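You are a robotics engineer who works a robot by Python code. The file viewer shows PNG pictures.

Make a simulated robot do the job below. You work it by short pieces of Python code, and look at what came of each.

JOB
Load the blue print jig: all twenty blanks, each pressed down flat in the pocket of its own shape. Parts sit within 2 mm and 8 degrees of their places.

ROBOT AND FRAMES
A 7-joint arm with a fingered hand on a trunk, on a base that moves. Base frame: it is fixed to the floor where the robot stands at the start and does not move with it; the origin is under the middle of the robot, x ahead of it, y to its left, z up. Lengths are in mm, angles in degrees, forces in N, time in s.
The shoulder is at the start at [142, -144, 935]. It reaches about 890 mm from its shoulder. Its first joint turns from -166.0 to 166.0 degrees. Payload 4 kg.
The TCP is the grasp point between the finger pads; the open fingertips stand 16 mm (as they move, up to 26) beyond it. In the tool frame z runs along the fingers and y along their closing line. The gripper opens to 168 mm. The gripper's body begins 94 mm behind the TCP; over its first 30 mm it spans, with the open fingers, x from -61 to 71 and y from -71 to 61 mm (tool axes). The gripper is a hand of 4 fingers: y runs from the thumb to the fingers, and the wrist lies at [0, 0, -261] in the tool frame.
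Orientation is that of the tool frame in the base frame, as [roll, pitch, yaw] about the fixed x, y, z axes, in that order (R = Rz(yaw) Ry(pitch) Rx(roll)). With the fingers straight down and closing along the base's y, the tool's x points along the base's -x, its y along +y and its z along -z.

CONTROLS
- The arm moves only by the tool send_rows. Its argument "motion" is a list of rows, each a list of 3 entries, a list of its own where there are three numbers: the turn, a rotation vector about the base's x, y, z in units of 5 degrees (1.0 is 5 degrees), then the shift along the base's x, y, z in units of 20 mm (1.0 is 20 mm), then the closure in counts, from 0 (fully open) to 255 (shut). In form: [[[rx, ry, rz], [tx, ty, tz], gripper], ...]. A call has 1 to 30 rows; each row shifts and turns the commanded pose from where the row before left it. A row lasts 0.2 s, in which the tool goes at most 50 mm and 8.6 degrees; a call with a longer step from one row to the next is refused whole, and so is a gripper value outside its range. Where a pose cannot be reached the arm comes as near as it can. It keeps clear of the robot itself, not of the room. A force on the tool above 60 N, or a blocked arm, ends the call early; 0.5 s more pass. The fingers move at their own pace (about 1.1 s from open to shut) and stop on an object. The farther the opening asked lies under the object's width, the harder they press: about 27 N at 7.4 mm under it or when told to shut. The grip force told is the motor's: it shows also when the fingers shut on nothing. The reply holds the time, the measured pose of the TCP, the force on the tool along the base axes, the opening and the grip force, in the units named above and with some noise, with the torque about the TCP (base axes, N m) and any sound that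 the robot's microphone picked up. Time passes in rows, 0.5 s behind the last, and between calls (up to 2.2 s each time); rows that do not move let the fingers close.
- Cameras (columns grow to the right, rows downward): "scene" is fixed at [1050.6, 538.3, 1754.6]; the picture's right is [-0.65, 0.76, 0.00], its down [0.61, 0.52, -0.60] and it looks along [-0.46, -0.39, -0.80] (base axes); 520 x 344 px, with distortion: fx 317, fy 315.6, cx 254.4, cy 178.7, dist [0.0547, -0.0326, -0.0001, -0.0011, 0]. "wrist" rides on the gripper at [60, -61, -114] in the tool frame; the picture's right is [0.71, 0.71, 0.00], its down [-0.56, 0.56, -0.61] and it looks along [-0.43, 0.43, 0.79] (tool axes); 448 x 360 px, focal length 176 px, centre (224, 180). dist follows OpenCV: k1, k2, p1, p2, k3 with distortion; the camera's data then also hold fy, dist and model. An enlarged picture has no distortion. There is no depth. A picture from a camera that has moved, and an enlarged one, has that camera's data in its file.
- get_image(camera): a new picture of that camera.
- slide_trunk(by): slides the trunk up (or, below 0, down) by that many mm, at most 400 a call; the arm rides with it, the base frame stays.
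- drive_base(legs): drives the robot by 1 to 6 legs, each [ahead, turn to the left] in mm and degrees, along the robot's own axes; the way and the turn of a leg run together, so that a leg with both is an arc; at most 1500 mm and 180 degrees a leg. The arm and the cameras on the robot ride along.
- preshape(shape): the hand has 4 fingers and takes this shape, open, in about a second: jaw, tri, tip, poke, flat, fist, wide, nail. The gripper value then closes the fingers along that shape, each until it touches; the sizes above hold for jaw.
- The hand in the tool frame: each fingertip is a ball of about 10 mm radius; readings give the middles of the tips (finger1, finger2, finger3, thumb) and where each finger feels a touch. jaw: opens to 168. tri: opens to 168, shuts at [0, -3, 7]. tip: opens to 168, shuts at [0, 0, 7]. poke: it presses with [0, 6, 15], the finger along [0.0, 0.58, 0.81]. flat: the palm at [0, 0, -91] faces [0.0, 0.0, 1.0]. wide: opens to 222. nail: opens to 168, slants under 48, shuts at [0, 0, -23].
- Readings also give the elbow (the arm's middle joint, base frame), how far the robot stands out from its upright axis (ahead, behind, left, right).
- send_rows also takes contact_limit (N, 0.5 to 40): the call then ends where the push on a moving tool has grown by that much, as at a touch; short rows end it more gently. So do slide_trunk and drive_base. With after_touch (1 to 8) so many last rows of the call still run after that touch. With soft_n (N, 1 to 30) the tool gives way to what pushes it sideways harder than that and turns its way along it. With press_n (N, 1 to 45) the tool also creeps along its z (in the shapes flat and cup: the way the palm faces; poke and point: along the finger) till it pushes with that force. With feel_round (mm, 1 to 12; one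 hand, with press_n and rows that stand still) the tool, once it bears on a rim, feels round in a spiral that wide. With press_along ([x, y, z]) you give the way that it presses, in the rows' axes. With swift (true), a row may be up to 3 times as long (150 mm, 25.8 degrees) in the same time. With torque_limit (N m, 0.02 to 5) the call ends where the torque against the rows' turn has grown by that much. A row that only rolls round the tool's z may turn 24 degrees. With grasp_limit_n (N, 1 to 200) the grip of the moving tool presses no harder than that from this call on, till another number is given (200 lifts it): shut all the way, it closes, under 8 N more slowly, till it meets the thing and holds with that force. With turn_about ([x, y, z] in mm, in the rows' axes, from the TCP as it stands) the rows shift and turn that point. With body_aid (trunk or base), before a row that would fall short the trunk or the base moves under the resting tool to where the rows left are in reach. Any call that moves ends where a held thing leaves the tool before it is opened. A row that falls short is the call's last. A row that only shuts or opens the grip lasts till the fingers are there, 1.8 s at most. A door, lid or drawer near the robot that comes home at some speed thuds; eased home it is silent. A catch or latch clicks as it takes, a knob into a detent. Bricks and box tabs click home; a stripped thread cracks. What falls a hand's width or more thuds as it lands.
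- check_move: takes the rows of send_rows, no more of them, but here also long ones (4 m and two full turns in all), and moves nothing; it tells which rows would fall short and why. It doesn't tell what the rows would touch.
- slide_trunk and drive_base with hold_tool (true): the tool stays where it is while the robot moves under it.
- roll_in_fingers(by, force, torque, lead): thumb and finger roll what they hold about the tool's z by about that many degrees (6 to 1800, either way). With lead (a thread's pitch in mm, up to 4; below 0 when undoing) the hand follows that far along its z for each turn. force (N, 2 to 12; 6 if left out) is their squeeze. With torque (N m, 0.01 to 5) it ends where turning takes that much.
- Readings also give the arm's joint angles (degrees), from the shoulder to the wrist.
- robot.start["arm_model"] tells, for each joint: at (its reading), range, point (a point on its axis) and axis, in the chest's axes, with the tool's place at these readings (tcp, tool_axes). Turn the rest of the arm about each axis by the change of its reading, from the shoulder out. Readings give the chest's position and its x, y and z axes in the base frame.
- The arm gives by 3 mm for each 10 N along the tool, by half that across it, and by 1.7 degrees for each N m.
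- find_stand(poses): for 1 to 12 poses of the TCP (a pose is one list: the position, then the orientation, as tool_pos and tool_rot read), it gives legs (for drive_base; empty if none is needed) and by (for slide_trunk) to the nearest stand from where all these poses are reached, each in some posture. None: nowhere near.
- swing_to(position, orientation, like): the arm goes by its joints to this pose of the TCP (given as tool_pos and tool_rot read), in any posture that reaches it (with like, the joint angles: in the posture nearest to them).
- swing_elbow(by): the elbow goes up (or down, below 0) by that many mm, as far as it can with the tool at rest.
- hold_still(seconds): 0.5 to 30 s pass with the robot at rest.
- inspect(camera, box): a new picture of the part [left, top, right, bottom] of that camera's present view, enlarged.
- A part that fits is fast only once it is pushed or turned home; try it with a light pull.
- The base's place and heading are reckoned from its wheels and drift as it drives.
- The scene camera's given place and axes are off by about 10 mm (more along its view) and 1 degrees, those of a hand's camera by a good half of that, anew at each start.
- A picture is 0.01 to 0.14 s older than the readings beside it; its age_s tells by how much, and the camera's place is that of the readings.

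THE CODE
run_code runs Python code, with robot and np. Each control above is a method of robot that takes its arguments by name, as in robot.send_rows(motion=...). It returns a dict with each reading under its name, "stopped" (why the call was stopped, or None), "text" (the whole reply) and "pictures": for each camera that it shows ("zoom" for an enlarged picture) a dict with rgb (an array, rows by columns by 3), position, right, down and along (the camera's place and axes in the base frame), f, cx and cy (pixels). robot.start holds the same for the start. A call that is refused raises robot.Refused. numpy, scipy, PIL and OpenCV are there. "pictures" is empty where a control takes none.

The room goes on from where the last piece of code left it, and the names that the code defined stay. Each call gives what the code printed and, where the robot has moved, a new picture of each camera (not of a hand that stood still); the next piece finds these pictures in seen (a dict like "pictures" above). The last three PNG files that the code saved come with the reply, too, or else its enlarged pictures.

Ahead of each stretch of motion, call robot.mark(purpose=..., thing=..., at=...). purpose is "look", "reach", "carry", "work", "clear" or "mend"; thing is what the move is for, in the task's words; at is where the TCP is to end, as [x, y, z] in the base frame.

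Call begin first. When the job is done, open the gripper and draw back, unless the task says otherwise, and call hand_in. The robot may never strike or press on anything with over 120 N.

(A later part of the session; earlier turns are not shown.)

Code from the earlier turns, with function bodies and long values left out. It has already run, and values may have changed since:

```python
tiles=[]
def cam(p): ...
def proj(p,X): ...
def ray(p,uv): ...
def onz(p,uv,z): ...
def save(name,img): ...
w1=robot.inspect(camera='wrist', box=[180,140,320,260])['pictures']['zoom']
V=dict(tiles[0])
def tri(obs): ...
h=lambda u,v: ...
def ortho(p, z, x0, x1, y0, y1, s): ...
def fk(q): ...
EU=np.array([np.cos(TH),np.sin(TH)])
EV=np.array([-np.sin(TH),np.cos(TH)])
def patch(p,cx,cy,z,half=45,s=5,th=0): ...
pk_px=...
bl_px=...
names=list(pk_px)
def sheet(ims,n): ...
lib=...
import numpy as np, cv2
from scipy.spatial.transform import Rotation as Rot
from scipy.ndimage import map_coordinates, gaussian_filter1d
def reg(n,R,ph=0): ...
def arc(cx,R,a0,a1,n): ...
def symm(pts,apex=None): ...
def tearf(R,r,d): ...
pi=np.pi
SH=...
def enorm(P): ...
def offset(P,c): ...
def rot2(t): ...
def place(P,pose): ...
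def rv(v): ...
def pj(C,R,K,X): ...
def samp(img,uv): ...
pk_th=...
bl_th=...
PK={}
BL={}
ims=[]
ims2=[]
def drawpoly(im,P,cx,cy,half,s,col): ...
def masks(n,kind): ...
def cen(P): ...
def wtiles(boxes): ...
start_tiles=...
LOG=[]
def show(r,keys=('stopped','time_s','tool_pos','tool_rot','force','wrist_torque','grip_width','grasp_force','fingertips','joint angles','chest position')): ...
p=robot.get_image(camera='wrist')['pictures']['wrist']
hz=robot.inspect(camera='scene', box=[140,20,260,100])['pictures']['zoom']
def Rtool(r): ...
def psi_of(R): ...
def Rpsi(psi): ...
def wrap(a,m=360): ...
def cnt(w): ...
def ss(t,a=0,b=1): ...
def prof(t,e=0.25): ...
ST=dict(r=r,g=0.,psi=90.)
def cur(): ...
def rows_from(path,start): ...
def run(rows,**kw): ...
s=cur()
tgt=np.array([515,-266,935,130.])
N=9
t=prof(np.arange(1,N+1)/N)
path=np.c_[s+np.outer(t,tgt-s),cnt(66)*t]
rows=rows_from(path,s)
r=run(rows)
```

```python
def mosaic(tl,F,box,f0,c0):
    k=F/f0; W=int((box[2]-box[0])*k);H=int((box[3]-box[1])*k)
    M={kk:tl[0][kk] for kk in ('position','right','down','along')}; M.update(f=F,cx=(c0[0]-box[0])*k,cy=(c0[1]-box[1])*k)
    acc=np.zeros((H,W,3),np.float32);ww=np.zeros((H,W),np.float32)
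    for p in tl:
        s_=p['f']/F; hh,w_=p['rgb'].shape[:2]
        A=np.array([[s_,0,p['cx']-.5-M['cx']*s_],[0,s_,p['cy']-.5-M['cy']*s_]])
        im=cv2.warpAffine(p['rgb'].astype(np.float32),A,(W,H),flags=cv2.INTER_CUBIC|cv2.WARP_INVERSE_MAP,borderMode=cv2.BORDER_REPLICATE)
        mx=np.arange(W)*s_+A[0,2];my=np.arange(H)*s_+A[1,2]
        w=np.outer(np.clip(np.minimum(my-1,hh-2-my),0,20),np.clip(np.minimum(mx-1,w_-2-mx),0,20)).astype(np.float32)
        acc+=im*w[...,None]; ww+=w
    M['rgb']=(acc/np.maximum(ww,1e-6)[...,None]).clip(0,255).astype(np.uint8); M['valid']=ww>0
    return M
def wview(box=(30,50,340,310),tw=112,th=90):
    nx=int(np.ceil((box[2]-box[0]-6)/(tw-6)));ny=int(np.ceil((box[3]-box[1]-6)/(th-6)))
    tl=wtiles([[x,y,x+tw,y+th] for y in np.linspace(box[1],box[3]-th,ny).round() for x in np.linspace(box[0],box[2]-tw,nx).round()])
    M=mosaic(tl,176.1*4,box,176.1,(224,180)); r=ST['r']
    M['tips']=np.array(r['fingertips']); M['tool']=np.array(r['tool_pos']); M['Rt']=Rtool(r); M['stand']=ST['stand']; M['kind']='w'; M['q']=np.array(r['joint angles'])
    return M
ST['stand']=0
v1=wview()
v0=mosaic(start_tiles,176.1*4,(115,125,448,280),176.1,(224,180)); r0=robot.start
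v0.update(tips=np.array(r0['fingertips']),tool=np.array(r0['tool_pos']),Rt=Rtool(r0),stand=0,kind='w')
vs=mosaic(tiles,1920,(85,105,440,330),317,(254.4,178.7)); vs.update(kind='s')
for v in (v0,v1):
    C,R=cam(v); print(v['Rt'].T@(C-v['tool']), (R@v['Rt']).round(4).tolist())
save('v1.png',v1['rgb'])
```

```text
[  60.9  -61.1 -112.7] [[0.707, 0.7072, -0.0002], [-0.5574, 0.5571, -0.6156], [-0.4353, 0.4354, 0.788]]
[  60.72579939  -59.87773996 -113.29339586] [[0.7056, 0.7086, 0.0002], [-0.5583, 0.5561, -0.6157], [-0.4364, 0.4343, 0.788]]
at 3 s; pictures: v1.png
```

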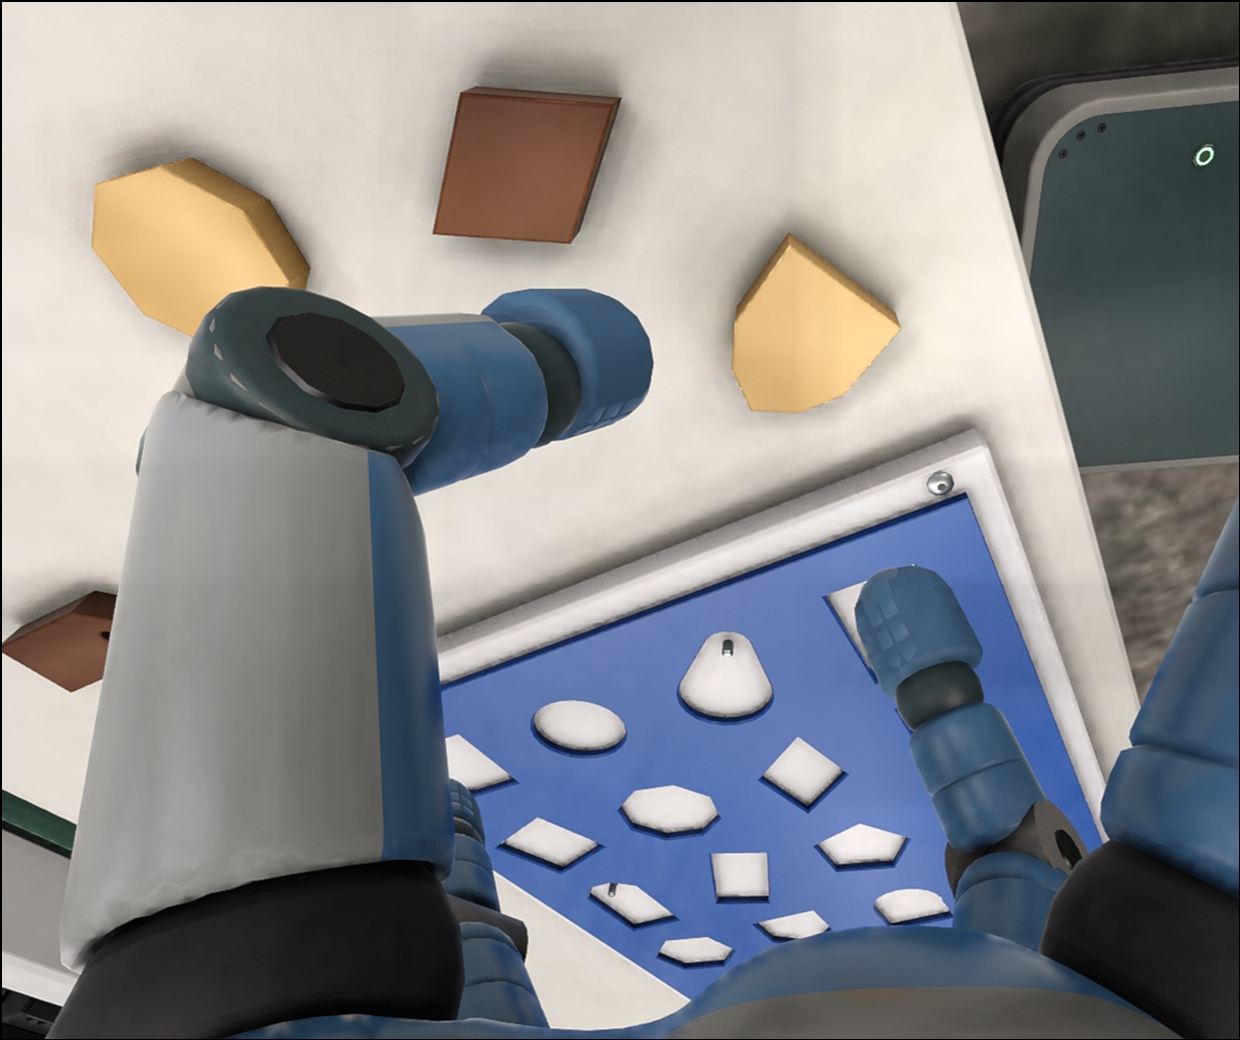

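```python
lib2=r'''
CAMT=np.array([60.,-61,-114])
RCT=np.array([[0.7071,0.7071,0],[-0.5573,0.5573,-0.6156],[-0.4353,0.4353,0.788]]); _u,_s,_v=np.linalg.svd(RCT); RCT=_u@_v   # rows: camera axes in the tool frame
PIV=np.array([550.,50,0])
def toolpose(v):
    C,R=cam(v); Rt=R.T@RCT; return C-Rt@CAMT,Rt
def st2w(S,k):
    d=S['st%d'%k]; Rz=rv([d[4],d[5],d[2]]); pv=PIV+[0,0,830]; return Rz,pv-Rz@pv+np.array([d[0],d[1],d[3]])
def toolw(S,v):
    t,Rt=v['tp']; e=S['v_'+v['id']]; Rz,tz=st2w(S,v['stand'])
    return Rz@(t+e[:3])+tz, Rz@rv(e[3:])@Rt
def camw(S,v):
    if v['kind']=='s':
        C,R=v['CR']; return C+S['sc'][:3], rv(S['sc'][3:])@R
    t,Rt=toolw(S,v); return t+Rt@(CAMT+S['he'][:3]), rv(S['he'][3:])@RCT@Rt.T
def geom(S,v,o):
    # returns top ring, bottom ring (world)
    kind,n=o[:2]; zt,T,zj,D,c=S['z']
    if kind=='j':
        P=place(np.array([[-1,-1],[1,-1],[1,1],[-1,1.]])*S['jsz']/2,S['jig']); a,b=zj,zj-D
    else:
        P=SH[n][0](*S['sh_'+n])
        if kind=='p': P=place(offset(P,c),S['pk_'+n]); a,b=zj,zj-D
        elif kind=='b': P=place(P,S['bl_'+n]); a,b=zt+T,zt
        elif kind=='i': P=place(P,S['in_'+n]); a,b=zj-D+T,zj
        elif kind=='h':
            e=S[o[2]]; t,Rt=toolw(S,v); P=place(P,[0,0,e[2]]); Rh=Rt@np.diag([-1.,1,-1]); Rl=rv([e[4],e[5],0])
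            f=lambda z:(np.c_[P,np.full(len(P),z)]@Rl.T+[e[0],e[1],e[3]])@Rh.T+t
            return f(0),f(-T)
    return np.c_[P,np.full(len(P),a)],np.c_[P,np.full(len(P),b)]
def keys(v,o):
    k=['z']+(['sc','bs'] if v['kind']=='s' else ['he','bw'])
    if v['kind']=='w' and o[0]!='h': k+=['v_'+v['id'],'st%d'%v['stand']]
    if o[0]=='j': return k+['jig','jsz']
    return k+['sh_'+o[1], o[2] if o[0]=='h' else {'p':'pk_','b':'bl_','i':'in_'}[o[0]]+o[1]]
def prep(v,id):
    v['id']=id; v['K']=(v['f'],v['cx'],v['cy']); v['CR']=cam(v)
    if v['kind']=='w': v['tp']=toolpose(v)
    return v
def handmask(S,v):
    m=np.zeros(v['rgb'].shape[:2],np.uint8)
    if v['kind']=='w':
        C=CAMT+S['he'][:3]; R=rv(S['he'][3:])@RCT
        def ball(X,r):
            d=X-C; L=np.linalg.norm(d); d=d/L
            a=np.cross(d,[0.3,0.2,1.]);a/=np.linalg.norm(a);b=np.cross(d,a);an=np.linspace(0,2*pi,20)[:,None]
            Q=X+r*L/np.sqrt(max(L*L-r*r,1))*(a*np.cos(an)+b*np.sin(an)); Y=(Q-C)@R.T; Q=Q[Y[:,2]>3]
            return pj(C,R,v['K'],Q)
        def caps(A,ra,B,rb):
            q=np.vstack([ball(A,ra),ball(B,rb)])
            if len(q)>2: cv2.fillConvexPoly(m,cv2.convexHull(np.clip(q,-8000,8000).astype(np.int32)),1)
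        for tp,dr in zip(v['tips'],([1,0,0],[0,1,0],[-1,0,0],[0,-1,0])):
            dr=np.array(dr,float); p=np.array([tp@dr,tp[2]]); B0=np.array(FB); d=p-B0; L=np.linalg.norm(d); L1,L2=FL
            a=np.clip((L*L+L1*L1-L2*L2)/(2*L),-L1,L1); k=B0+d/L*a+np.array([d[1],-d[0]])/L*np.sqrt(L1*L1-a*a)
            f=lambda q:dr*q[0]+[0,0,q[1]]
            caps(f(p),12.5,f(p+(k-p)*.25),13.5); caps(f(p+(k-p)*.25),12,f(k),15); caps(f(k),16,f(B0),17)
        caps(np.array([0,0,-128.]),47,np.array([0,0,-128.]),47)
        y0=int(v['cy']+v['f']*(280-180)/176.1); m[max(y0,0):]=1
    m|=(~v['valid']).astype(np.uint8)
    if 'extra' in v: m|=v['extra']
    return m
FB=[45,-100];FL=(62,53)
def detect(S,v,o,rng,step=7):
    C,R=camw(S,v); top,bot=geom(S,v,o); kind=o[0]
    if ((top-C)@R[2]).min()<20: return None
    ut,ub=pj(C,R,v['K'],top),pj(C,R,v['K'],bot); H,W=v['rgb'].shape[:2]
    if ut[:,0].max()<0 or ut[:,0].min()>W or ut[:,1].max()<0 or ut[:,1].min()>H: return None
    N,L=enorm(top[:,:2]); mid=(top+np.roll(top,-1,0))/2; face=((C[:2]-mid[:,:2])*N).sum(1)>0
    I=[];Tt=[];Lv=[];Ty=[]
    for i in range(len(top)):
        j=(i+1)%len(top); lp=np.linalg.norm(ut[j]-ut[i])
        if L[i]<6: ts=np.array([.5]) if lp<2*step else np.array([.25,.75])
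        else:
            mg=max(1.2/L[i],3/lp)
            if mg>.45: continue
            ts=np.linspace(mg,1-mg,int(np.clip(lp/step,2,14 if kind!='j' else 40)))
        e=ut[j]-ut[i]; wall=abs(np.cross(e/np.linalg.norm(e),(ub[i]+ub[j]-ut[i]-ut[j])/2))
        if kind=='p': opts=[(0,0)] if face[i] else ([(1,1)]+([(0,2)] if wall>4 else []))
        elif kind=='j': opts=[(1,3)] if face[i] else [(0,3)]
        else: opts=([(1,4)]+([(0,5)] if wall>9 else [])) if face[i] else [(0,4)]
        for lv,ty in opts:
            for t in ts: I.append(i);Tt.append(t);Lv.append(lv);Ty.append(ty)
    if not I: return None
    I,Tt,Lv,Ty=map(np.array,(I,Tt,Lv,Ty))
    U,Nn=edgepts(top,bot,C,R,v['K'],I,Tt,Lv)
    ok=np.ones(len(I),bool)
    for sgn in (-1,0,1):
        q=np.round(U+sgn*Nn*min(rng,5)).astype(int); ok&=(q[:,0]>1)&(q[:,0]<W-2)&(q[:,1]>1)&(q[:,1]<H-2)
        q=np.clip(q,0,[W-1,H-1]); ok&=v['mask'][q[:,1],q[:,0]]==0
    if kind=='p':
        cn=ut.astype(np.float32)
        for k in np.where(ok&(Ty==1))[0]: ok[k]=cv2.pointPolygonTest(cn,(float(U[k,0]),float(U[k,1])),True)>-.2
    for oc,hull in v.get('occ',[]):
        if oc[:2]==o[:2]: continue
        if kind in 'pj' or oc[0]=='h':
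            lo,hi=hull.min(0)-8,hull.max(0)+8
            for k in np.where(ok&(U>lo).all(1)&(U<hi).all(1))[0]: ok[k]=cv2.pointPolygonTest(hull,(float(U[k,0]),float(U[k,1])),True)<-4
    if ok.sum()<4: return None
    I,Tt,Lv,Ty,U,Nn=[a[ok] for a in (I,Tt,Lv,Ty,U,Nn)]
    ds=.5; s=np.arange(-rng-4,rng+4.01,ds); Tn=np.c_[-Nn[:,1],Nn[:,0]]
    pr=np.mean([samp(v['rgb'],U[:,None]+s[None,:,None]*Nn[:,None]+k*Tn[:,None]).astype(np.float32) for k in (-2,-1,0,1,2)],0)
    g=gaussian_filter1d(pr,1.6,axis=1,order=1)/ds
    sc=np.zeros(g.shape[:2]); 
    sc[Ty<=1]=-g[Ty<=1][...,0]; sc[Ty==2]=g[Ty==2][...,2]; sc[Ty==3]=g[Ty==3][...,0]
    m=Ty==4
    if kind=='b': sc[m]=g[m][...,2]
    else:
        w=np.array([-.75,0,1.]) if COL[o[1]] in 'to' else (np.array([-.3,0,1.]) if COL[o[1]]=='b' else np.array([0,0,1.])) if kind in 'hi' else np.zeros(3)
        sc[m]=g[m]@w
    m=Ty==5; sc[m]=-g[m].mean(-1)
    sc[:,:7]=-1;sc[:,-7:]=-1
    k=np.argmax(sc,1); ar=np.arange(len(k)); k=np.clip(k,7,len(s)-8); y0,y1,y2=sc[ar,k-1],sc[ar,k],sc[ar,k+1]
    good=(y1>np.array([12,10,4,12,6,3.])[Ty])&(k>7)&(k<len(s)-8)
    off=s[k]+ds*np.clip(.5*(y0-y2)/np.minimum(y0-2*y1+y2,-1e-6),-1,1)
    cin=pr[ar,k-7];cout=pr[ar,k+7]
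    if kind=='p':
        good&=np.where(Ty<=1,(abs(cin[:,2]-cin[:,0])<35)&(cout[:,2]-cout[:,0]>8),cout[:,2]-cout[:,1]>35)
    elif kind=='j': good&=(abs(cout[:,2]-cout[:,0])<35)&(cin[:,2]-cin[:,0]>8)
    else:
        good&=(cin[:,0]-cin[:,2]>8) if COL[o[1]]!='k' else (cin.max(1)<115)&(cin[:,2]-cin[:,0]<22)
        if kind=='b': good&=(Ty==5)|((cout[:,0]-cout[:,2]>-12)&(cout[:,0]-cout[:,2]<45))
    if good.sum()<4: return None
    sg=np.sign((cout-cin)@np.array([.3,.55,.15]))
    d=dict(v=v,o=o,I=I,T=Tt,L=Lv,Ty=Ty,uv=U+off[:,None]*Nn,sg=sg,w=np.array([1,.8,.5,.7,1,.25])[Ty])
    for kk in ('I','T','L','Ty','uv','sg','w'): d[kk]=d[kk][good]
    if kind in 'bhi': d['w']=d['w']*np.where((d['Ty']==4)&(d['L']==1),.7,1)
    return d
def edgepts(top,bot,C,R,K,I,T,L):
    G=np.stack([top,bot]); A=G[L,I];B=G[L,(I+1)%len(top)]
    U=pj(C,R,K,A+(B-A)*T[:,None]); E=pj(C,R,K,B)-pj(C,R,K,A); E/=np.linalg.norm(E,axis=1)[:,None]
    return U,np.c_[-E[:,1],E[:,0]]
def resid(S,d):
    v=d['v']; C,R=camw(S,v); top,bot=geom(S,v,d['o']); U,N=edgepts(top,bot,C,R,v['K'],d['I'],d['T'],d['L'])
    b=S['bs' if v['kind']=='s' else 'bw']
    return ((d['uv']-U)*N).sum(1)+b[0]*d['sg']*(d['Ty']!=5)-b[1]*(d['Ty']==5)
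def measure(S,v,rng,objs=None):
    v['mask']=handmask(S,v); C,R=camw(S,v); v['occ']=[]
    for o in v['objs']:
        if o[0] in 'hi':
            X=np.vstack(geom(S,v,o))
            if ((X-C)@R[2]).min()>20: v['occ'].append((o,cv2.convexHull(pj(C,R,v['K'],X).astype(np.float32))[:,0]))
    v['det']=[d for d in (detect(S,v,o,rng) for o in (objs or v['objs'])) if d]
def solve(S,dets,free,sig=.6,it=3,verbose=False):
    free=[k for k in free if k in S]; idx={};n=0
    for k in free: idx[k]=np.arange(n,n+len(S[k])); n+=len(S[k])
    for _ in range(it):
        Hh=np.zeros((n,n));g=np.zeros(n);allr=[]
        for d in dets:
            r=resid(S,d); allr.append(r); ks=[k for k in keys(d['v'],d['o']) if k in idx]
            if not ks: continue
            J=[];ii=[]
            for k in ks:
                for j in range(len(S[k])):
                    x=S[k][j];S[k][j]=x+1e-3;J.append((resid(S,d)-r)/1e-3);S[k][j]=x;ii.append(idx[k][j])
            J=np.array(J); w=d['w']**2/(1+(r*d['w']/(1.5*sig))**2)/sig**2*.25
            Hh[np.ix_(ii,ii)]+=(J*w)@J.T; g[ii]+=(J*w)@r
        for k in free:
            m,s=PRI[k] if k in PRI else (S[k],np.full(len(S[k]),10.))
            s=np.asarray(s,float); Hh[idx[k],idx[k]]+=1/s**2; g[idx[k]]+=(S[k]-m)/s**2
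        dx=-np.linalg.solve(Hh,g)
        for k in free: S[k]=S[k]+dx[idx[k]]
    cov=np.linalg.inv(Hh); allr=np.concatenate(allr)
    if verbose: print('n',len(allr),'med|r|',np.median(abs(allr)).round(3),'p90',np.percentile(abs(allr),90).round(2),'step',abs(dx).max().round(3))
    return {k:np.sqrt(np.diag(cov)[idx[k]]) for k in free}
def overlay(S,v,crop=None,scale=1,mask=True):
    im=cv2.resize(v['rgb'],None,fx=scale,fy=scale,interpolation=cv2.INTER_CUBIC); C,R=camw(S,v)
    f=lambda u:np.round(((u+.5)*scale-.5)*16).astype(np.int32)
    if mask and 'mask' in v:
        cs,_=cv2.findContours(v['mask'],cv2.RETR_LIST,cv2.CHAIN_APPROX_SIMPLE); cv2.polylines(im,[f(c[:,0]) for c in cs],True,(255,255,0),1,8,4)
    for o in v['objs']:
        top,bot=geom(S,v,o)
        if ((top-C)@R[2]).min()<20: continue
        cv2.polylines(im,[f(pj(C,R,v['K'],top))],True,(0,255,0),1,cv2.LINE_AA,4)
        if o[0] in 'bh': cv2.polylines(im,[f(pj(C,R,v['K'],bot))],True,(0,200,255),1,cv2.LINE_AA,4)
    for d in v.get('det',[]):
        for u in f(d['uv']): cv2.circle(im,tuple(int(x) for x in u),24,(255,0,0),-1,8,4)
    if crop is not None: c=(np.array(crop)*scale).astype(int).clip(0); im=im[c[1]:c[3],c[0]:c[2]]
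    return im
'''
open('lib2.py','w').write(lib2); exec(lib2)
import warnings; warnings.filterwarnings('ignore')
COL=dict(chamf='o',para='t',csq='k',stad='b',rectS='t',tear='o',rhomb='b',pent='o',arch='t',trap='k',circS='b',octa='t',rectL='k',house='b',oval='o',shield='t',square='o',tag='b',hexa='k',circL='t')
S={'sc':np.zeros(6),'he':np.zeros(6),'st0':np.zeros(6),'z':np.array([818,12,830,3,1.]),'bs':np.zeros(2),'bw':np.zeros(2)}
jc=onz(V,np.array([[753,188],[516,569],[1241,796],[1381,356]]),830); print(jc)
S['jig']=np.array([*jc.mean(0)[:2],20.7]); S['jsz']=np.array([np.linalg.norm(jc[0]-jc[1]),np.linalg.norm(jc[1]-jc[2])])
PRI={'sc':(np.zeros(6),[12,12,12,1,1,1]),'he':(np.zeros(6),[5,5,5,.6,.6,.6]),'bs':(np.zeros(2),[.5,1]),'bw':(np.zeros(2),[.5,1])}
for n in names:
    S['sh_'+n]=np.array(SH[n][1],float);S['pk_'+n]=PK[n].copy();S['bl_'+n]=BL[n].copy()
ALL=[('p',n) for n in names]+[('b',n) for n in names]+[('j',None)]
VSIG=[.3,.3,.3,.05,.05,.05]
def addview(v,id,objs):
    prep(v,id); v['objs']=list(objs)
    if v['kind']=='w': S['v_'+id]=np.zeros(6); PRI['v_'+id]=(np.zeros(6),VSIG)
    return v
addview(vs,'s',ALL);addview(v0,'0',ALL);addview(v1,'1',ALL)
OBJ=['jig','jsz']+[a+n for n in names for a in ('sh_','pk_','bl_')]
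PRI['z']=(S['z'].copy(),[.01,3,.01,2,1])
for rng,sig in ((6,2),(4,1),(3,.5)):
    measure(S,vs,rng); sd=solve(S,vs['det'],OBJ+['z'],sig,2,True)
print(S['z'],S['jig'],S['jsz'])
save('o.png',overlay(S,vs))
```

```text
[[ 470.82141577 -204.00341492  830.        ]
 [ 776.28331114  -87.24151187  830.        ]
 [ 620.24651078  317.51678898  830.        ]
 [ 318.21942942  201.29526725  830.        ]]
Traceback (most recent call last):
  File "code15", line 200, in <module>
    measure(S,vs,rng); sd=solve(S,vs['det'],OBJ+['z'],sig,2,True)
    ~~~~~~~^^^^^^^^^^
KeyError: None
at 3 s; pictures: none, as the robot has not moved
```

```python
COL[None]='k'
for rng,sig in ((6,2),(4,1),(3,.5)):
    measure(S,vs,rng); sd=solve(S,vs['det'],OBJ+['z'],sig,2,True)
print(S['z'],S['jig'],S['jsz'])
for rng,sig in ((3,.5),(3,.3)):
    measure(S,vs,rng); sd=solve(S,vs['det'],OBJ+['z','sc','bs'],sig,3,True)
np.set_printoptions(precision=2,suppress=True,linewidth=200)
print(S['z'],S['jig'],S['jsz'],S['sc'],sd['sc'],S['bs'])
save('o.png',overlay(S,vs))
```

```text
n 1782 med|r| 0.187 p90 0.61 step 0.406
n 1785 med|r| 0.169 p90 0.58 step 0.088
n 1783 med|r| 0.167 p90 0.58 step 0.193
[817.99998903  12.90593969 830.00001132   3.69486491   0.88106423] [546.39904652  57.254378    20.79491404] [325.8194348  434.47464746]
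n 1784 med|r| 0.087 p90 0.3 step 1.691
n 1814 med|r| 0.088 p90 0.33 step 2.826
[818.    12.9  830.     2.86   0.52] [544.92  57.27  21.32] [330.48 433.45] [15.47 -1.65 -8.32 -0.73 -0.58  0.69] [3.81 3.55 4.33 0.1  0.18 0.22] [ 0.16 -0.6 ]
at 3 s; pictures: none, as the robot has not moved
```

```python
from scipy.optimize import least_squares
import copy
def gtrans(S,g):
    S=copy.deepcopy(S); C,R=camw(S,vs); s=1+g[4]/1000; Rz=rv([0,0,g[3]]); pv=np.array([550,50,830.])
    f=lambda X:Rz@(C+(X-C)*s-pv)+pv+g[:3]
    zt,T,zj,D,c=S['z']
    for k in S:
        if k[:3] in('pk_','bl_') or k=='jig':
            z=zt+T if k[:3]=='bl_' else zj; S[k]=np.array([*f(np.array([*S[k][:2],z]))[:2],S[k][2]+g[3]])
        if k[:3]=='sh_' or k=='jsz': S[k]=S[k]*s
    S['z']=np.array([f(np.array([0,0,zt]))[2],T*s,f(np.array([0,0,zj]))[2],D*s,c])
    C0,R0=vs['CR']; S['sc']=np.r_[f(C)-C0,np.degrees(Rot.from_matrix(R@Rz.T@R0.T).as_rotvec())]
    return S
w1v=prep(dict(w1,kind='w',stand=0),'0')
obs=[(v1,'p',n,u) for n,u in dict(circS=(580,725),octa=(670,808),rhomb=(804,772),pent=(862,845),rectL=(740,875),square=(550,842),hexa=(695,950)).items()]
obs+=[(w1v,'p',n,h(*u)) for n,u in dict(circS=(288,484),octa=(441,528),rhomb=(527,430),para=(630,310),square=(370,612)).items()]
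obs+=[(v1,'b','rhomb',(522,168))]
def fun(x):
    S2=gtrans(S,x[:5]);S2['he']=x[5:11];S2['z'][0]+=x[11];r=[]
    for v,k,n,u in obs:
        C,R=camw(S2,v); top,bot=geom(S2,v,(k,n)); X=(top.mean(0)+bot.mean(0))/2 if k=='p' else top.mean(0)
        r+=list((pj(C,R,v['K'],X[None])[0]-u)/1.5)
    return np.r_[r,S2['sc']/PRI['sc'][1],x[5:11]/PRI['he'][1],x[11]/1]
so=least_squares(fun,np.zeros(12)); print(so.x,so.fun)
S=gtrans(S,so.x[:5]);S['he']=so.x[5:11].copy()
print(S['z'],S['sc'])
PRI['z']=(S['z'].copy(),[20,3,20,2,1])
VIEWS=[vs,v0,v1]
def ba(plan,views=None,extra=[],remeasure=None):
    views=views or VIEWS
    for rng,sig in plan:
        for v in (remeasure or views): measure(S,v,rng if v['kind']=='w' else 3)
        free=OBJ+['z','sc','he','bs','bw']+['v_'+v['id'] for v in views if v['kind']=='w']+extra
        sd=solve(S,[d for v in views for d in v['det']],free,sig,2,True)
    for k in ['z','sc','he','bs','bw','jig','jsz']+extra: print(k,S[k],'+-',sd[k])
    for v in views:
        if v['kind']=='w' and v['det']: print(v['id'],S['v_'+v['id']],len(v['det']),np.median(abs(np.concatenate([resid(S,d) for d in v['det']]))).round(2))
    return sd
for k in OBJ: PRI[k]=(S[k].copy(),np.full(len(S[k]),100.))
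sd=ba([(10,3),(6,1.5),(4,.7),(3,.4)])
save('o.png',overlay(S,v1));save('o0.png',overlay(S,v0))
```

```text
[-18.07  -2.27  13.46  -1.25  -5.92  -9.31  -0.91   0.88  -0.1   -0.71   0.04  -1.81] [ 0.42 -2.66  0.41 -0.12  2.64 -0.91  2.2   0.5   0.46  0.24 -2.04 -0.48 -2.2   1.05 -0.62 -0.38 -0.59  0.23  0.43 -0.22  1.74 -0.09 -2.01  0.2  -1.2   1.67  0.65 -1.27  0.43 -0.72 -1.34 -0.29 -1.86
 -0.18  0.18 -0.17 -1.18  0.07 -1.81]
[836.95  12.83 848.88   2.84   0.52] [  7.85 -15.26   5.14  -0.72  -1.34  -0.29]
n 2595 med|r| 0.185 p90 0.78 step 8.586
n 2869 med|r| 0.129 p90 0.49 step 3.886
n 2922 med|r| 0.123 p90 0.43 step 11.977
n 2928 med|r| 0.123 p90 0.55 step 14.424
z [822.65  13.17 842.34   3.32   0.51] +- [4.58 0.18 4.56 0.13 0.08]
sc [ 5.52  7.44 12.36 -0.74 -0.9   0.22] +- [5.38 5.22 5.04 0.05 0.24 0.31]
he [ 1.99  1.26  0.86 -0.08 -0.26 -0.04] +- [1.72 1.22 4.4  0.05 0.24 0.31]
bs [ 0.13 -0.53] +- [0.07 0.25]
bw [ 0.17 -0.39] +- [0.08 0.37]
jig [525.35  66.61  20.74] +- [1.56 1.3  0.39]
jsz [333.23 437.47] +- [1.33 1.72]
0 [ 0.01  0.01 -0.11 -0.03  0.   -0.  ] 17 0.13
1 [-0.01 -0.01  0.1   0.02  0.02  0.  ] 16 0.19
at 3 s; pictures: o.png, o0.png
```

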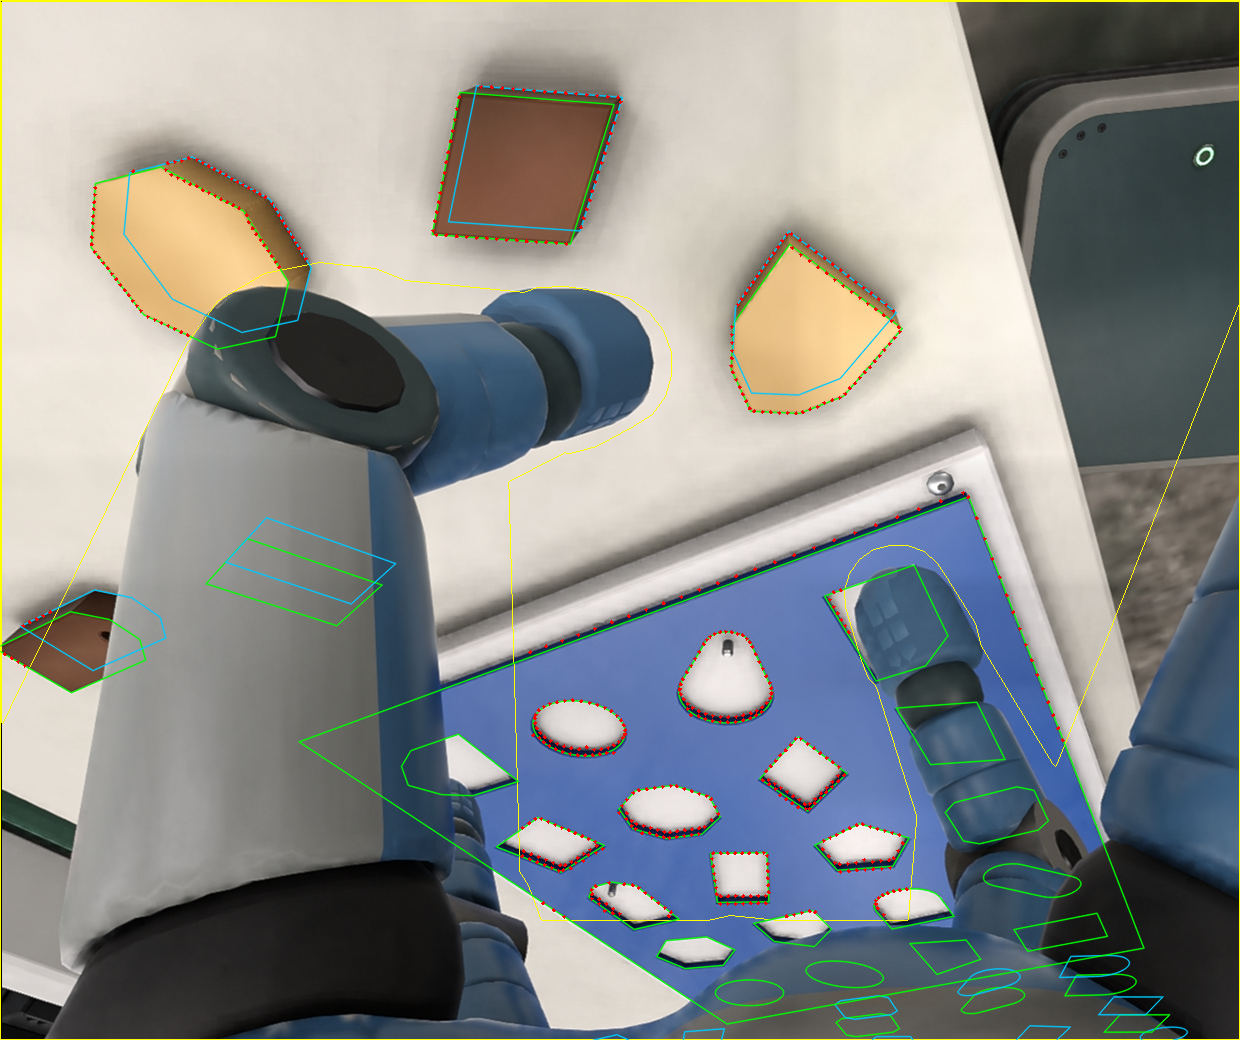

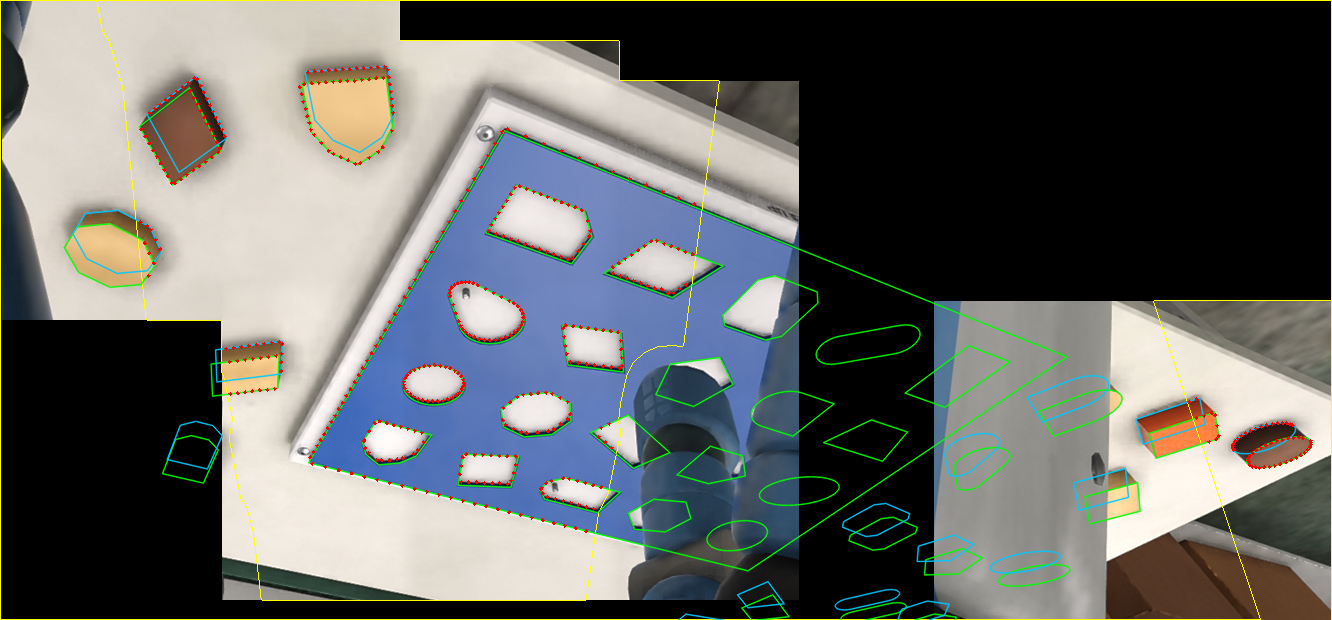

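```python
lib2=lib2.replace("caps(f(p),12.5,f(p+(k-p)*.25),13.5); caps(f(p+(k-p)*.25),12,f(k),15); caps(f(k),16,f(B0),17)","caps(f(p),12,f(p+(k-p)*.25),13.5); caps(f(p+(k-p)*.25),11,f(k),14); caps(f(k),14,f(B0),13)").replace("(280-180)","(284-180)")
exec(lib2)
sd=ba([(3,.4)]*4)
def uvc(p): return np.array([p[:2]@EU,p[:2]@EV])
for n in names: print(n,S['sh_'+n],'bl',S['bl_'+n],'pk',S['pk_'+n],rot2(-np.radians(S['jig'][2]))@(S['pk_'+n][:2]-S['jig'][:2]),(S['pk_'+n][2]-S['jig'][2]).round(2))
```

```text
n 3077 med|r| 0.126 p90 0.57 step 44.429
n 3089 med|r| 0.129 p90 0.67 step 23.049
n 3090 med|r| 0.13 p90 0.66 step 56.09
n 3044 med|r| 0.13 p90 0.71 step 26.172
z [822.68  13.2  842.42   3.36   0.52] +- [4.58 0.18 4.56 0.12 0.07]
sc [ 5.89  7.69 12.19 -0.76 -0.91  0.22] +- [5.36 5.2  5.02 0.04 0.24 0.31]
he [ 2.    1.16  0.84 -0.07 -0.27 -0.04] +- [1.72 1.22 4.4  0.05 0.24 0.31]
bs [ 0.14 -0.5 ] +- [0.07 0.26]
bw [ 0.17 -0.41] +- [0.08 0.35]
jig [525.4   66.66  20.74] +- [1.56 1.29 0.39]
jsz [333.32 437.51] +- [1.32 1.71]
0 [ 0.01  0.01 -0.11 -0.03  0.    0.  ] 17 0.14
1 [-0.01 -0.01  0.11  0.02  0.02  0.  ] 17 0.19
chamf [57.61 36.86 14.01 14.3 ] bl [ 818.56 -361.76   88.89] pk [ 472.97 -131.6   110.66] [-119.25 -166.84] 89.91
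para [49.94 33.96 12.1 ] bl [ 715.32 -172.94  -34.67] pk [443.34 -53.53 110.72] [-119.31  -83.34] 89.98
csq [47.65 47.79  7.08] bl [486.78 369.45  13.88] pk [413.89  24.48  20.88] [-119.22    0.05] 0.13
stad [65.14 27.96] bl [563.36 521.02 -13.79] pk [384.28 102.61 -29.08] [-119.24   83.6 ] -49.83
rectS [54.09 38.78] bl [323.29 462.37  78.68] pk [354.65 180.55  20.63] [-119.33  166.99] -0.11
tear [20.74  9.81 30.89] bl [381.13 315.59  54.17] pk [548.76 -94.68 -99.46] [ -35.29 -159.15] -120.21
rhomb [32.78 21.84] bl [ 577.23 -314.46   24.7 ] pk [517.71 -25.44  90.43] [-39.8 -83.4] 69.69
pent [27.74] bl [464.17 469.43  12.21] pk [488.18  52.72 -15.24] [-39.74   0.15] -35.98
arch [42.16 29.41] bl [301.26 298.58 177.21] pk [458.73 130.14 -69.51] [-39.86  82.98] -90.25
trap [59.62 35.93 35.76] bl [ 641.32  433.   -102.49] pk [429.14 208.78 110.74] [-39.68 167.  ] 90.0
circS [21.24] bl [206.29 471.33 -27.13] pk [621.61 -75.48  -2.24] [  39.64 -167.  ] -22.99
octa [26.85] bl [ 680.81 -298.64    6.49] pk [592.08   2.73   8.13] [ 39.72 -83.4 ] -12.61
rectL [61.63 31.78] bl [719.27 446.89 -63.91] pk [562.55  80.89  85.7 ] [39.79  0.15] 64.96
house [41.8  30.82 50.7 ] bl [702.64 530.   146.22] pk [534.38 155.3  110.43] [39.8  79.72] 89.69
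oval [31.59 20.81] bl [415.81 553.73 -27.56] pk [503.46 236.97 -38.93] [ 39.81 167.04] -59.67
shield [43.99 29.17 28.08 42.87 51.95] bl [ 502.31 -257.77   49.13] pk [693.26 -48.23  20.88] [ 116.3 -166.9] 0.14
square [42.62 42.8 ] bl [255.14 391.12  -6.54] pk [666.52  30.84  40.78] [119.29 -83.48] 20.04
tag [33.7  51.51 13.64 61.6 ] bl [ 830.81 -142.98 -159.53] pk [636.26 110.57 -69.25] [119.23   1.8 ] -89.99
hexa [27.82] bl [533.04 593.85  -0.7 ] pk [607.35 187.     5.8 ] [119.27  83.52] -14.95
circL [25.03] bl [ 602.12 -438.51   -3.28] pk [577.78 265.06  20.93] [119.26 166.99] 0.19
at 3 s; pictures: none, as the robot has not moved
```

```python
for k in ('pk_circS','pk_circL','bl_circS','bl_circL'): S[k][2]=0; PRI[k]=(S[k].copy(),[100,100,.01])
def goto(tgt,w,N,**kw):
    s=cur(); t=prof(np.arange(1,N+1)/N); g0=ST['g']; g1=g0 if w is None else cnt(w)
    return run(rows_from(np.c_[s+np.outer(t,np.array(tgt,float)-s),g0+(g1-g0)*t],s),**kw)
b_=S['bl_shield']
r=goto([b_[0],b_[1],868,b_[2]+90],58,5)
v2=addview(wview((110,30,340,290)),'2',ALL); VIEWS.append(v2)
print(v2['Rt'].T@(v2['CR'][0]-v2['tool']), v2['tp'][0]-v2['tool'])
sd=ba([(14,3),(6,1),(3,.4),(3,.4)])
print(S['bl_shield'])
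save('o.png',overlay(S,v2))
```

```text
stopped: None | time_s: 4.8 | tool_pos: [502.7, -257.9, 867.6] | tool_rot: [180.0, 0.0, -130.9] | force: [0.3, -0.4, -1.4] | wrist_torque: [0.04, -0.01, 0.01] | grip_width: 57.8 | grasp_force: 0.1 | fingertips: [[123.9, 0.3, -12.6], [-0.1, 37.8, 7.6], [-124.4, -0.3, -13.7], [-0.1, -37.7, 7.5]] | joint angles: [58.4, -40.3, 17.6, 105.1, 0.0, 57.3, -157.2] | chest position: [0.7, -0.4, 1014.5]
[  62.79  -61.   -114.7 ] [-1.78 -2.11  0.69]
n 3448 med|r| 0.196 p90 0.85 step 0.53
n 3454 med|r| 0.156 p90 0.65 step 0.247
n 3470 med|r| 0.134 p90 0.58 step 0.13
n 3476 med|r| 0.132 p90 0.57 step 0.034
z [821.87  13.26 841.69   3.44   0.53] +- [4.45 0.15 4.44 0.09 0.06]
sc [ 1.37 13.92 12.75 -0.76 -0.58  0.67] +- [4.77 4.39 4.71 0.04 0.22 0.28]
he [-1.15 -0.74  1.14 -0.08 -0.61  0.41] +- [1.36 0.83 4.39 0.04 0.22 0.28]
bs [ 0.16 -0.46] +- [0.06 0.25]
bw [ 0.21 -0.65] +- [0.06 0.3 ]
jig [524.74  67.22  21.3 ] +- [1.5  1.05 0.35]
jsz [333.77 438.11] +- [0.87 1.12]
0 [ 0.1   0.11 -0.03 -0.02 -0.   -0.02] 19 0.13
1 [-0.23 -0.73  0.03  0.02  0.03 -0.01] 16 0.21
2 [ 0.13  0.61  0.   -0.   -0.01  0.04] 8 0.24
[ 504.77 -257.86   49.64]
at 5 s; pictures: scene, wrist, o.png
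```

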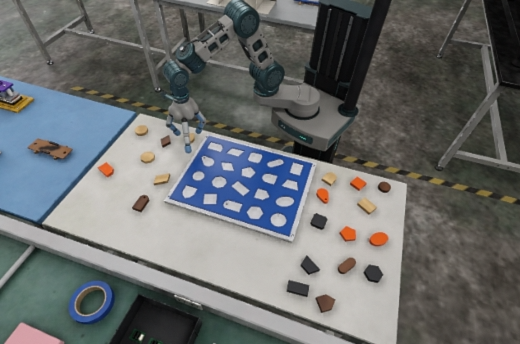

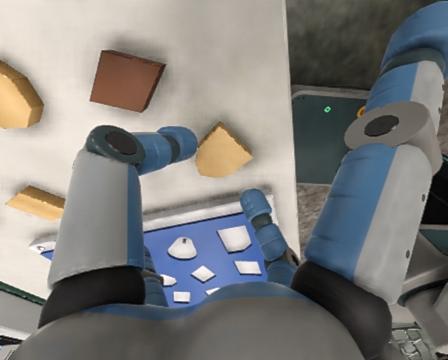

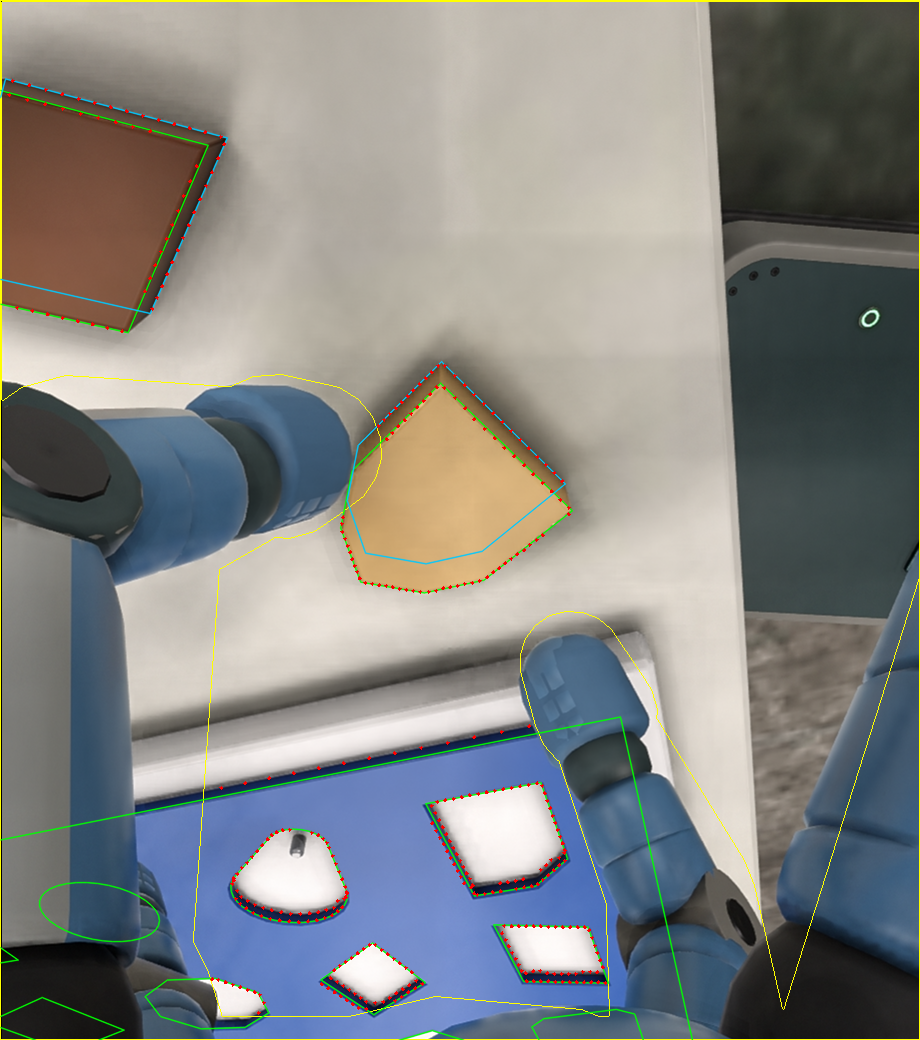

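```python
def setsrc(v,src):
    t,Rt=toolpose(v); v['tpc']=(t,Rt)
    v['tp']=(t,Rt) if src=='cam' else (v['tool'].copy(),Rt)
for v in (v0,v1,v2):
    t,Rt=toolpose(v); print(v['id'],t-v['tool'],np.degrees(Rot.from_matrix(Rt@v['Rt'].T).as_rotvec()))
for r in (robot.start,LOG[0],LOG[1]):
    p,R,_=fk(r['joint angles']); print('fk-tool',p+r['chest position']-np.array(r['tool_pos']))
Sb=copy.deepcopy(S)
for src in ('cam','tool'):
    S=copy.deepcopy(Sb)
    for v in (v0,v1,v2):
        setsrc(v,src)
        if src=='tool': S['v_'+v['id']][:3]+=v['tpc'][0]-v['tool']
    print(src); sd=ba([(4,.4),(3,.4),(3,.4)]); print(S['bl_shield'])
```

```text
0 [-0.91 -0.09 -1.3 ] [ 0.01  0.01 -0.01]
1 [-1.07  0.38 -0.7 ] [ 0.   -0.01 -0.12]
2 [-1.78 -2.11  0.69] [-0.    0.01 -0.04]
fk-tool [ 1.05 -0.57 -1.16]
fk-tool [ 1.08  0.12 -0.36]
fk-tool [ 0.5  -0.12  0.83]
cam
n 3476 med|r| 0.132 p90 0.56 step 0.021
n 3473 med|r| 0.132 p90 0.55 step 0.01
n 3471 med|r| 0.131 p90 0.55 step 0.014
z [821.88  13.26 841.69   3.43   0.53] +- [4.45 0.15 4.44 0.09 0.06]
sc [ 1.35 13.94 12.75 -0.76 -0.58  0.67] +- [4.77 4.38 4.71 0.04 0.22 0.28]
he [-1.14 -0.74  1.14 -0.08 -0.61  0.42] +- [1.36 0.83 4.39 0.04 0.22 0.28]
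bs [ 0.15 -0.46] +- [0.06 0.25]
bw [ 0.2  -0.64] +- [0.06 0.3 ]
jig [524.73  67.21  21.3 ] +- [1.5  1.05 0.35]
jsz [333.77 438.11] +- [0.87 1.12]
0 [ 0.1   0.11 -0.03 -0.02 -0.   -0.02] 19 0.13
1 [-0.23 -0.73  0.03  0.02  0.03 -0.01] 16 0.2
2 [ 0.13  0.61  0.   -0.   -0.01  0.04] 8 0.23
[ 504.77 -257.87   49.64]
tool
n 3476 med|r| 0.149 p90 0.58 step 0.199
n 3494 med|r| 0.132 p90 0.57 step 0.023
n 3477 med|r| 0.131 p90 0.57 step 0.018
z [820.21  13.38 840.19   3.45   0.53] +- [4.45 0.15 4.44 0.09 0.06]
sc [15.33 12.88 18.86 -0.75 -1.02  0.1 ] +- [4.75 4.45 4.72 0.04 0.22 0.28]
he [ 2.85 -0.06  1.3  -0.08 -0.17 -0.15] +- [1.36 0.84 4.39 0.04 0.22 0.28]
bs [ 0.15 -0.46] +- [0.06 0.25]
bw [ 0.2  -0.59] +- [0.06 0.29]
jig [528.32  68.96  20.58] +- [1.5  1.07 0.35]
jsz [336.49 441.69] +- [0.88 1.13]
0 [-0.07 -0.03 -0.07 -0.03  0.   -0.02] 18 0.13
1 [ 0.32  0.27 -0.34  0.02  0.02 -0.02] 17 0.21
2 [-0.26 -0.25  0.41  0.   -0.01  0.03] 8 0.23
[ 503.96 -258.6    48.91]
at 5 s; pictures: none, as the robot has not moved
```

```python
def setsrc(v,src=None):
    t,Rt=toolpose(v); v['tpc']=(t,Rt); v['tp']=(0.3*t+0.7*v['tool'],Rt)
VSIG=[.5,.5,.5,.06,.06,.06]
for v in (v0,v1,v2): setsrc(v); PRI['v_'+v['id']]=(np.zeros(6),VSIG)
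sd=ba([(5,.4),(3,.4)]); b_=S['bl_shield']; print(b_)
s=cur(); zs=[865,860,855,850,847]+list(np.arange(845.5,830,-1.3))
t=np.clip(np.arange(1,len(zs)+1)/3,0,1); tg=np.array([b_[0],b_[1],0,b_[2]+90])
path=np.c_[s+np.outer(t,tg-s),np.full(len(zs),ST['g'])]; path[:,2]=zs
r=run(rows_from(path,s),contact_limit=2.5); print(r['text'])
```

```text
n 3494 med|r| 0.14 p90 0.67 step 0.557
n 3489 med|r| 0.132 p90 0.57 step 0.051
z [821.26  13.31 841.16   3.44   0.53] +- [4.53 0.16 4.51 0.09 0.06]
sc [10.01 11.28 15.51 -0.76 -0.9   0.24] +- [5.33 5.06 5.01 0.04 0.23 0.3 ]
he [ 1.65  0.16  1.18 -0.08 -0.29 -0.01] +- [1.56 1.18 4.39 0.04 0.23 0.3 ]
bs [ 0.16 -0.46] +- [0.06 0.25]
bw [ 0.2  -0.62] +- [0.06 0.3 ]
jig [527.09  67.82  20.76] +- [1.73 1.38 0.38]
jsz [334.93 439.65] +- [1.24 1.61]
0 [-0.    0.01 -0.23 -0.03  0.   -0.02] 19 0.13
1 [ 0.12 -0.05 -0.24  0.03  0.03 -0.02] 17 0.21
2 [-0.14  0.01  0.45 -0.   -0.01  0.04] 8 0.24
[ 503.97 -258.24   49.1 ]
stopped: stopped in row 14: the force on the tool changed by as much as was asked; the commanded pose now lies on the row's line, as far along as the tool got | time_s: 8.2 | tool_pos: [505.1, -258.3, 837.4] | tool_rot: [-179.9, 0.0, -131.0] | force: [1.1, -0.1, 1.0] | wrist_torque: [-0.07, -0.04, 0.0] | grip_width: 57.9 | grasp_force: 0.2 | fingertips: [[123.9, 0.3, -12.6], [-0.1, 37.8, 7.6], [-124.4, -0.3, -13.7], [-0.1, -37.7, 7.5]] | joint angles: [58.4, -40.3, 21.2, 106.7, 0.0, 52.1, -157.1] | chest position: [0.7, -0.2, 1014.5]
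time_s: 8.2
tool_pos: [505.1, -258.3, 837.4]
tool_rot: [-179.9, 0.0, -131.0]
force: [1.1, -0.1, 1.0]
wrist_torque: [-0.07, -0.04, 0.0]
grip_width: 57.9
grasp_force: 0.2
shape: tip
fingertips: [[123.9, 0.3, -12.6], [-0.1, 37.8, 7.6], [-124.4, -0.3, -13.7], [-0.1, -37.7, 7.5]]
touch: [-, -, -, [0.4, -40.3, 18.1]]
joint angles: [58.4, -40.3, 21.2, 106.7, 0.0, 52.1, -157.1]
elbow: [265.6, -179.8, 1246.4]
joints allow a turn about the tool's z of: [350.0, -20.0]
trunk travel left (down, up): [-499.0, 91.0]
robot x, y, heading: [-0.3, 2.4, 0.0]
stands out: [602.0, 255.0, 267.0, 374.0]
chest position: [0.7, -0.2, 1014.5]
chest axes: [[1.0, 0.0, 0.0], [0.0, 1.0, 0.0], [0.0, 0.0, 1.0]]
stopped in row 14: the force on the tool changed by as much as was asked; the commanded pose now lies on the row's line, as far along as the tool got
at 8 s; pictures: scene, wrist
```

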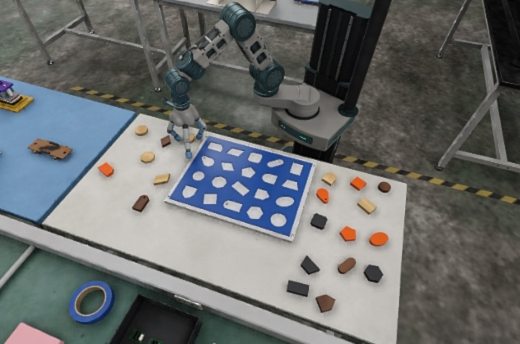

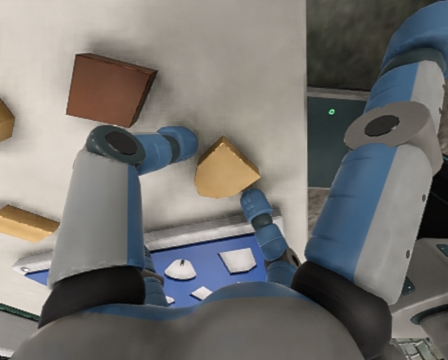

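```python
def newview(id,objs,box=(110,30,340,290)):
    v=addview(wview(box),id,objs); setsrc(v); return v
v3=newview('3',ALL); VIEWS.append(v3); print(v3['tpc'][0]-v3['tool'])
PRI['z']=(np.array([820,13,840,3.3,.5]),[.4,3,20,2,1])
sd=ba([(10,2),(5,.6),(3,.4),(3,.4)]); print(S['bl_shield'],toolw(S,v3)[0])
z=robot.inspect(camera='wrist',box=[150,110,290,225])['pictures']['zoom']
save('a.png',cv2.resize(z['rgb'],None,fx=2,fy=2,interpolation=cv2.INTER_CUBIC))
z=robot.inspect(camera='scene',box=[150,105,236,162])['pictures']['zoom']
save('b.png',cv2.resize(z['rgb'],None,fx=2,fy=2,interpolation=cv2.INTER_CUBIC))
```

```text
[-1.6   0.64  0.45]
n 3756 med|r| 0.178 p90 0.8 step 0.181
n 3791 med|r| 0.155 p90 0.72 step 0.181
n 3766 med|r| 0.139 p90 0.62 step 0.058
n 3765 med|r| 0.139 p90 0.61 step 0.022
z [820.    13.29 839.93   3.5    0.54] +- [0.4  0.15 0.42 0.08 0.06]
sc [11.14 11.68 15.41 -0.76 -0.94  0.2 ] +- [5.15 4.81 2.9  0.04 0.23 0.3 ]
he [ 2.39  0.2   2.1  -0.07 -0.25 -0.05] +- [1.49 1.05 0.79 0.04 0.23 0.3 ]
bs [ 0.15 -0.48] +- [0.06 0.24]
bw [ 0.2  -0.74] +- [0.06 0.27]
jig [527.01  68.19  20.71] +- [1.71 1.27 0.37]
jsz [335.34 440.19] +- [1.03 1.32]
0 [-0.04 -0.03 -0.18 -0.04  0.01 -0.02] 19 0.14
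1 [ 0.21  0.21 -0.35  0.02  0.04 -0.01] 17 0.21
2 [-0.13  0.37  0.3  -0.02  0.01  0.04] 8 0.23
3 [-0.06 -0.58  0.21  0.04 -0.02 -0.  ] 5 0.19
[ 503.53 -258.27   49.07] [ 504.56 -258.69  837.74]
at 8 s; pictures: a.png, b.png
```

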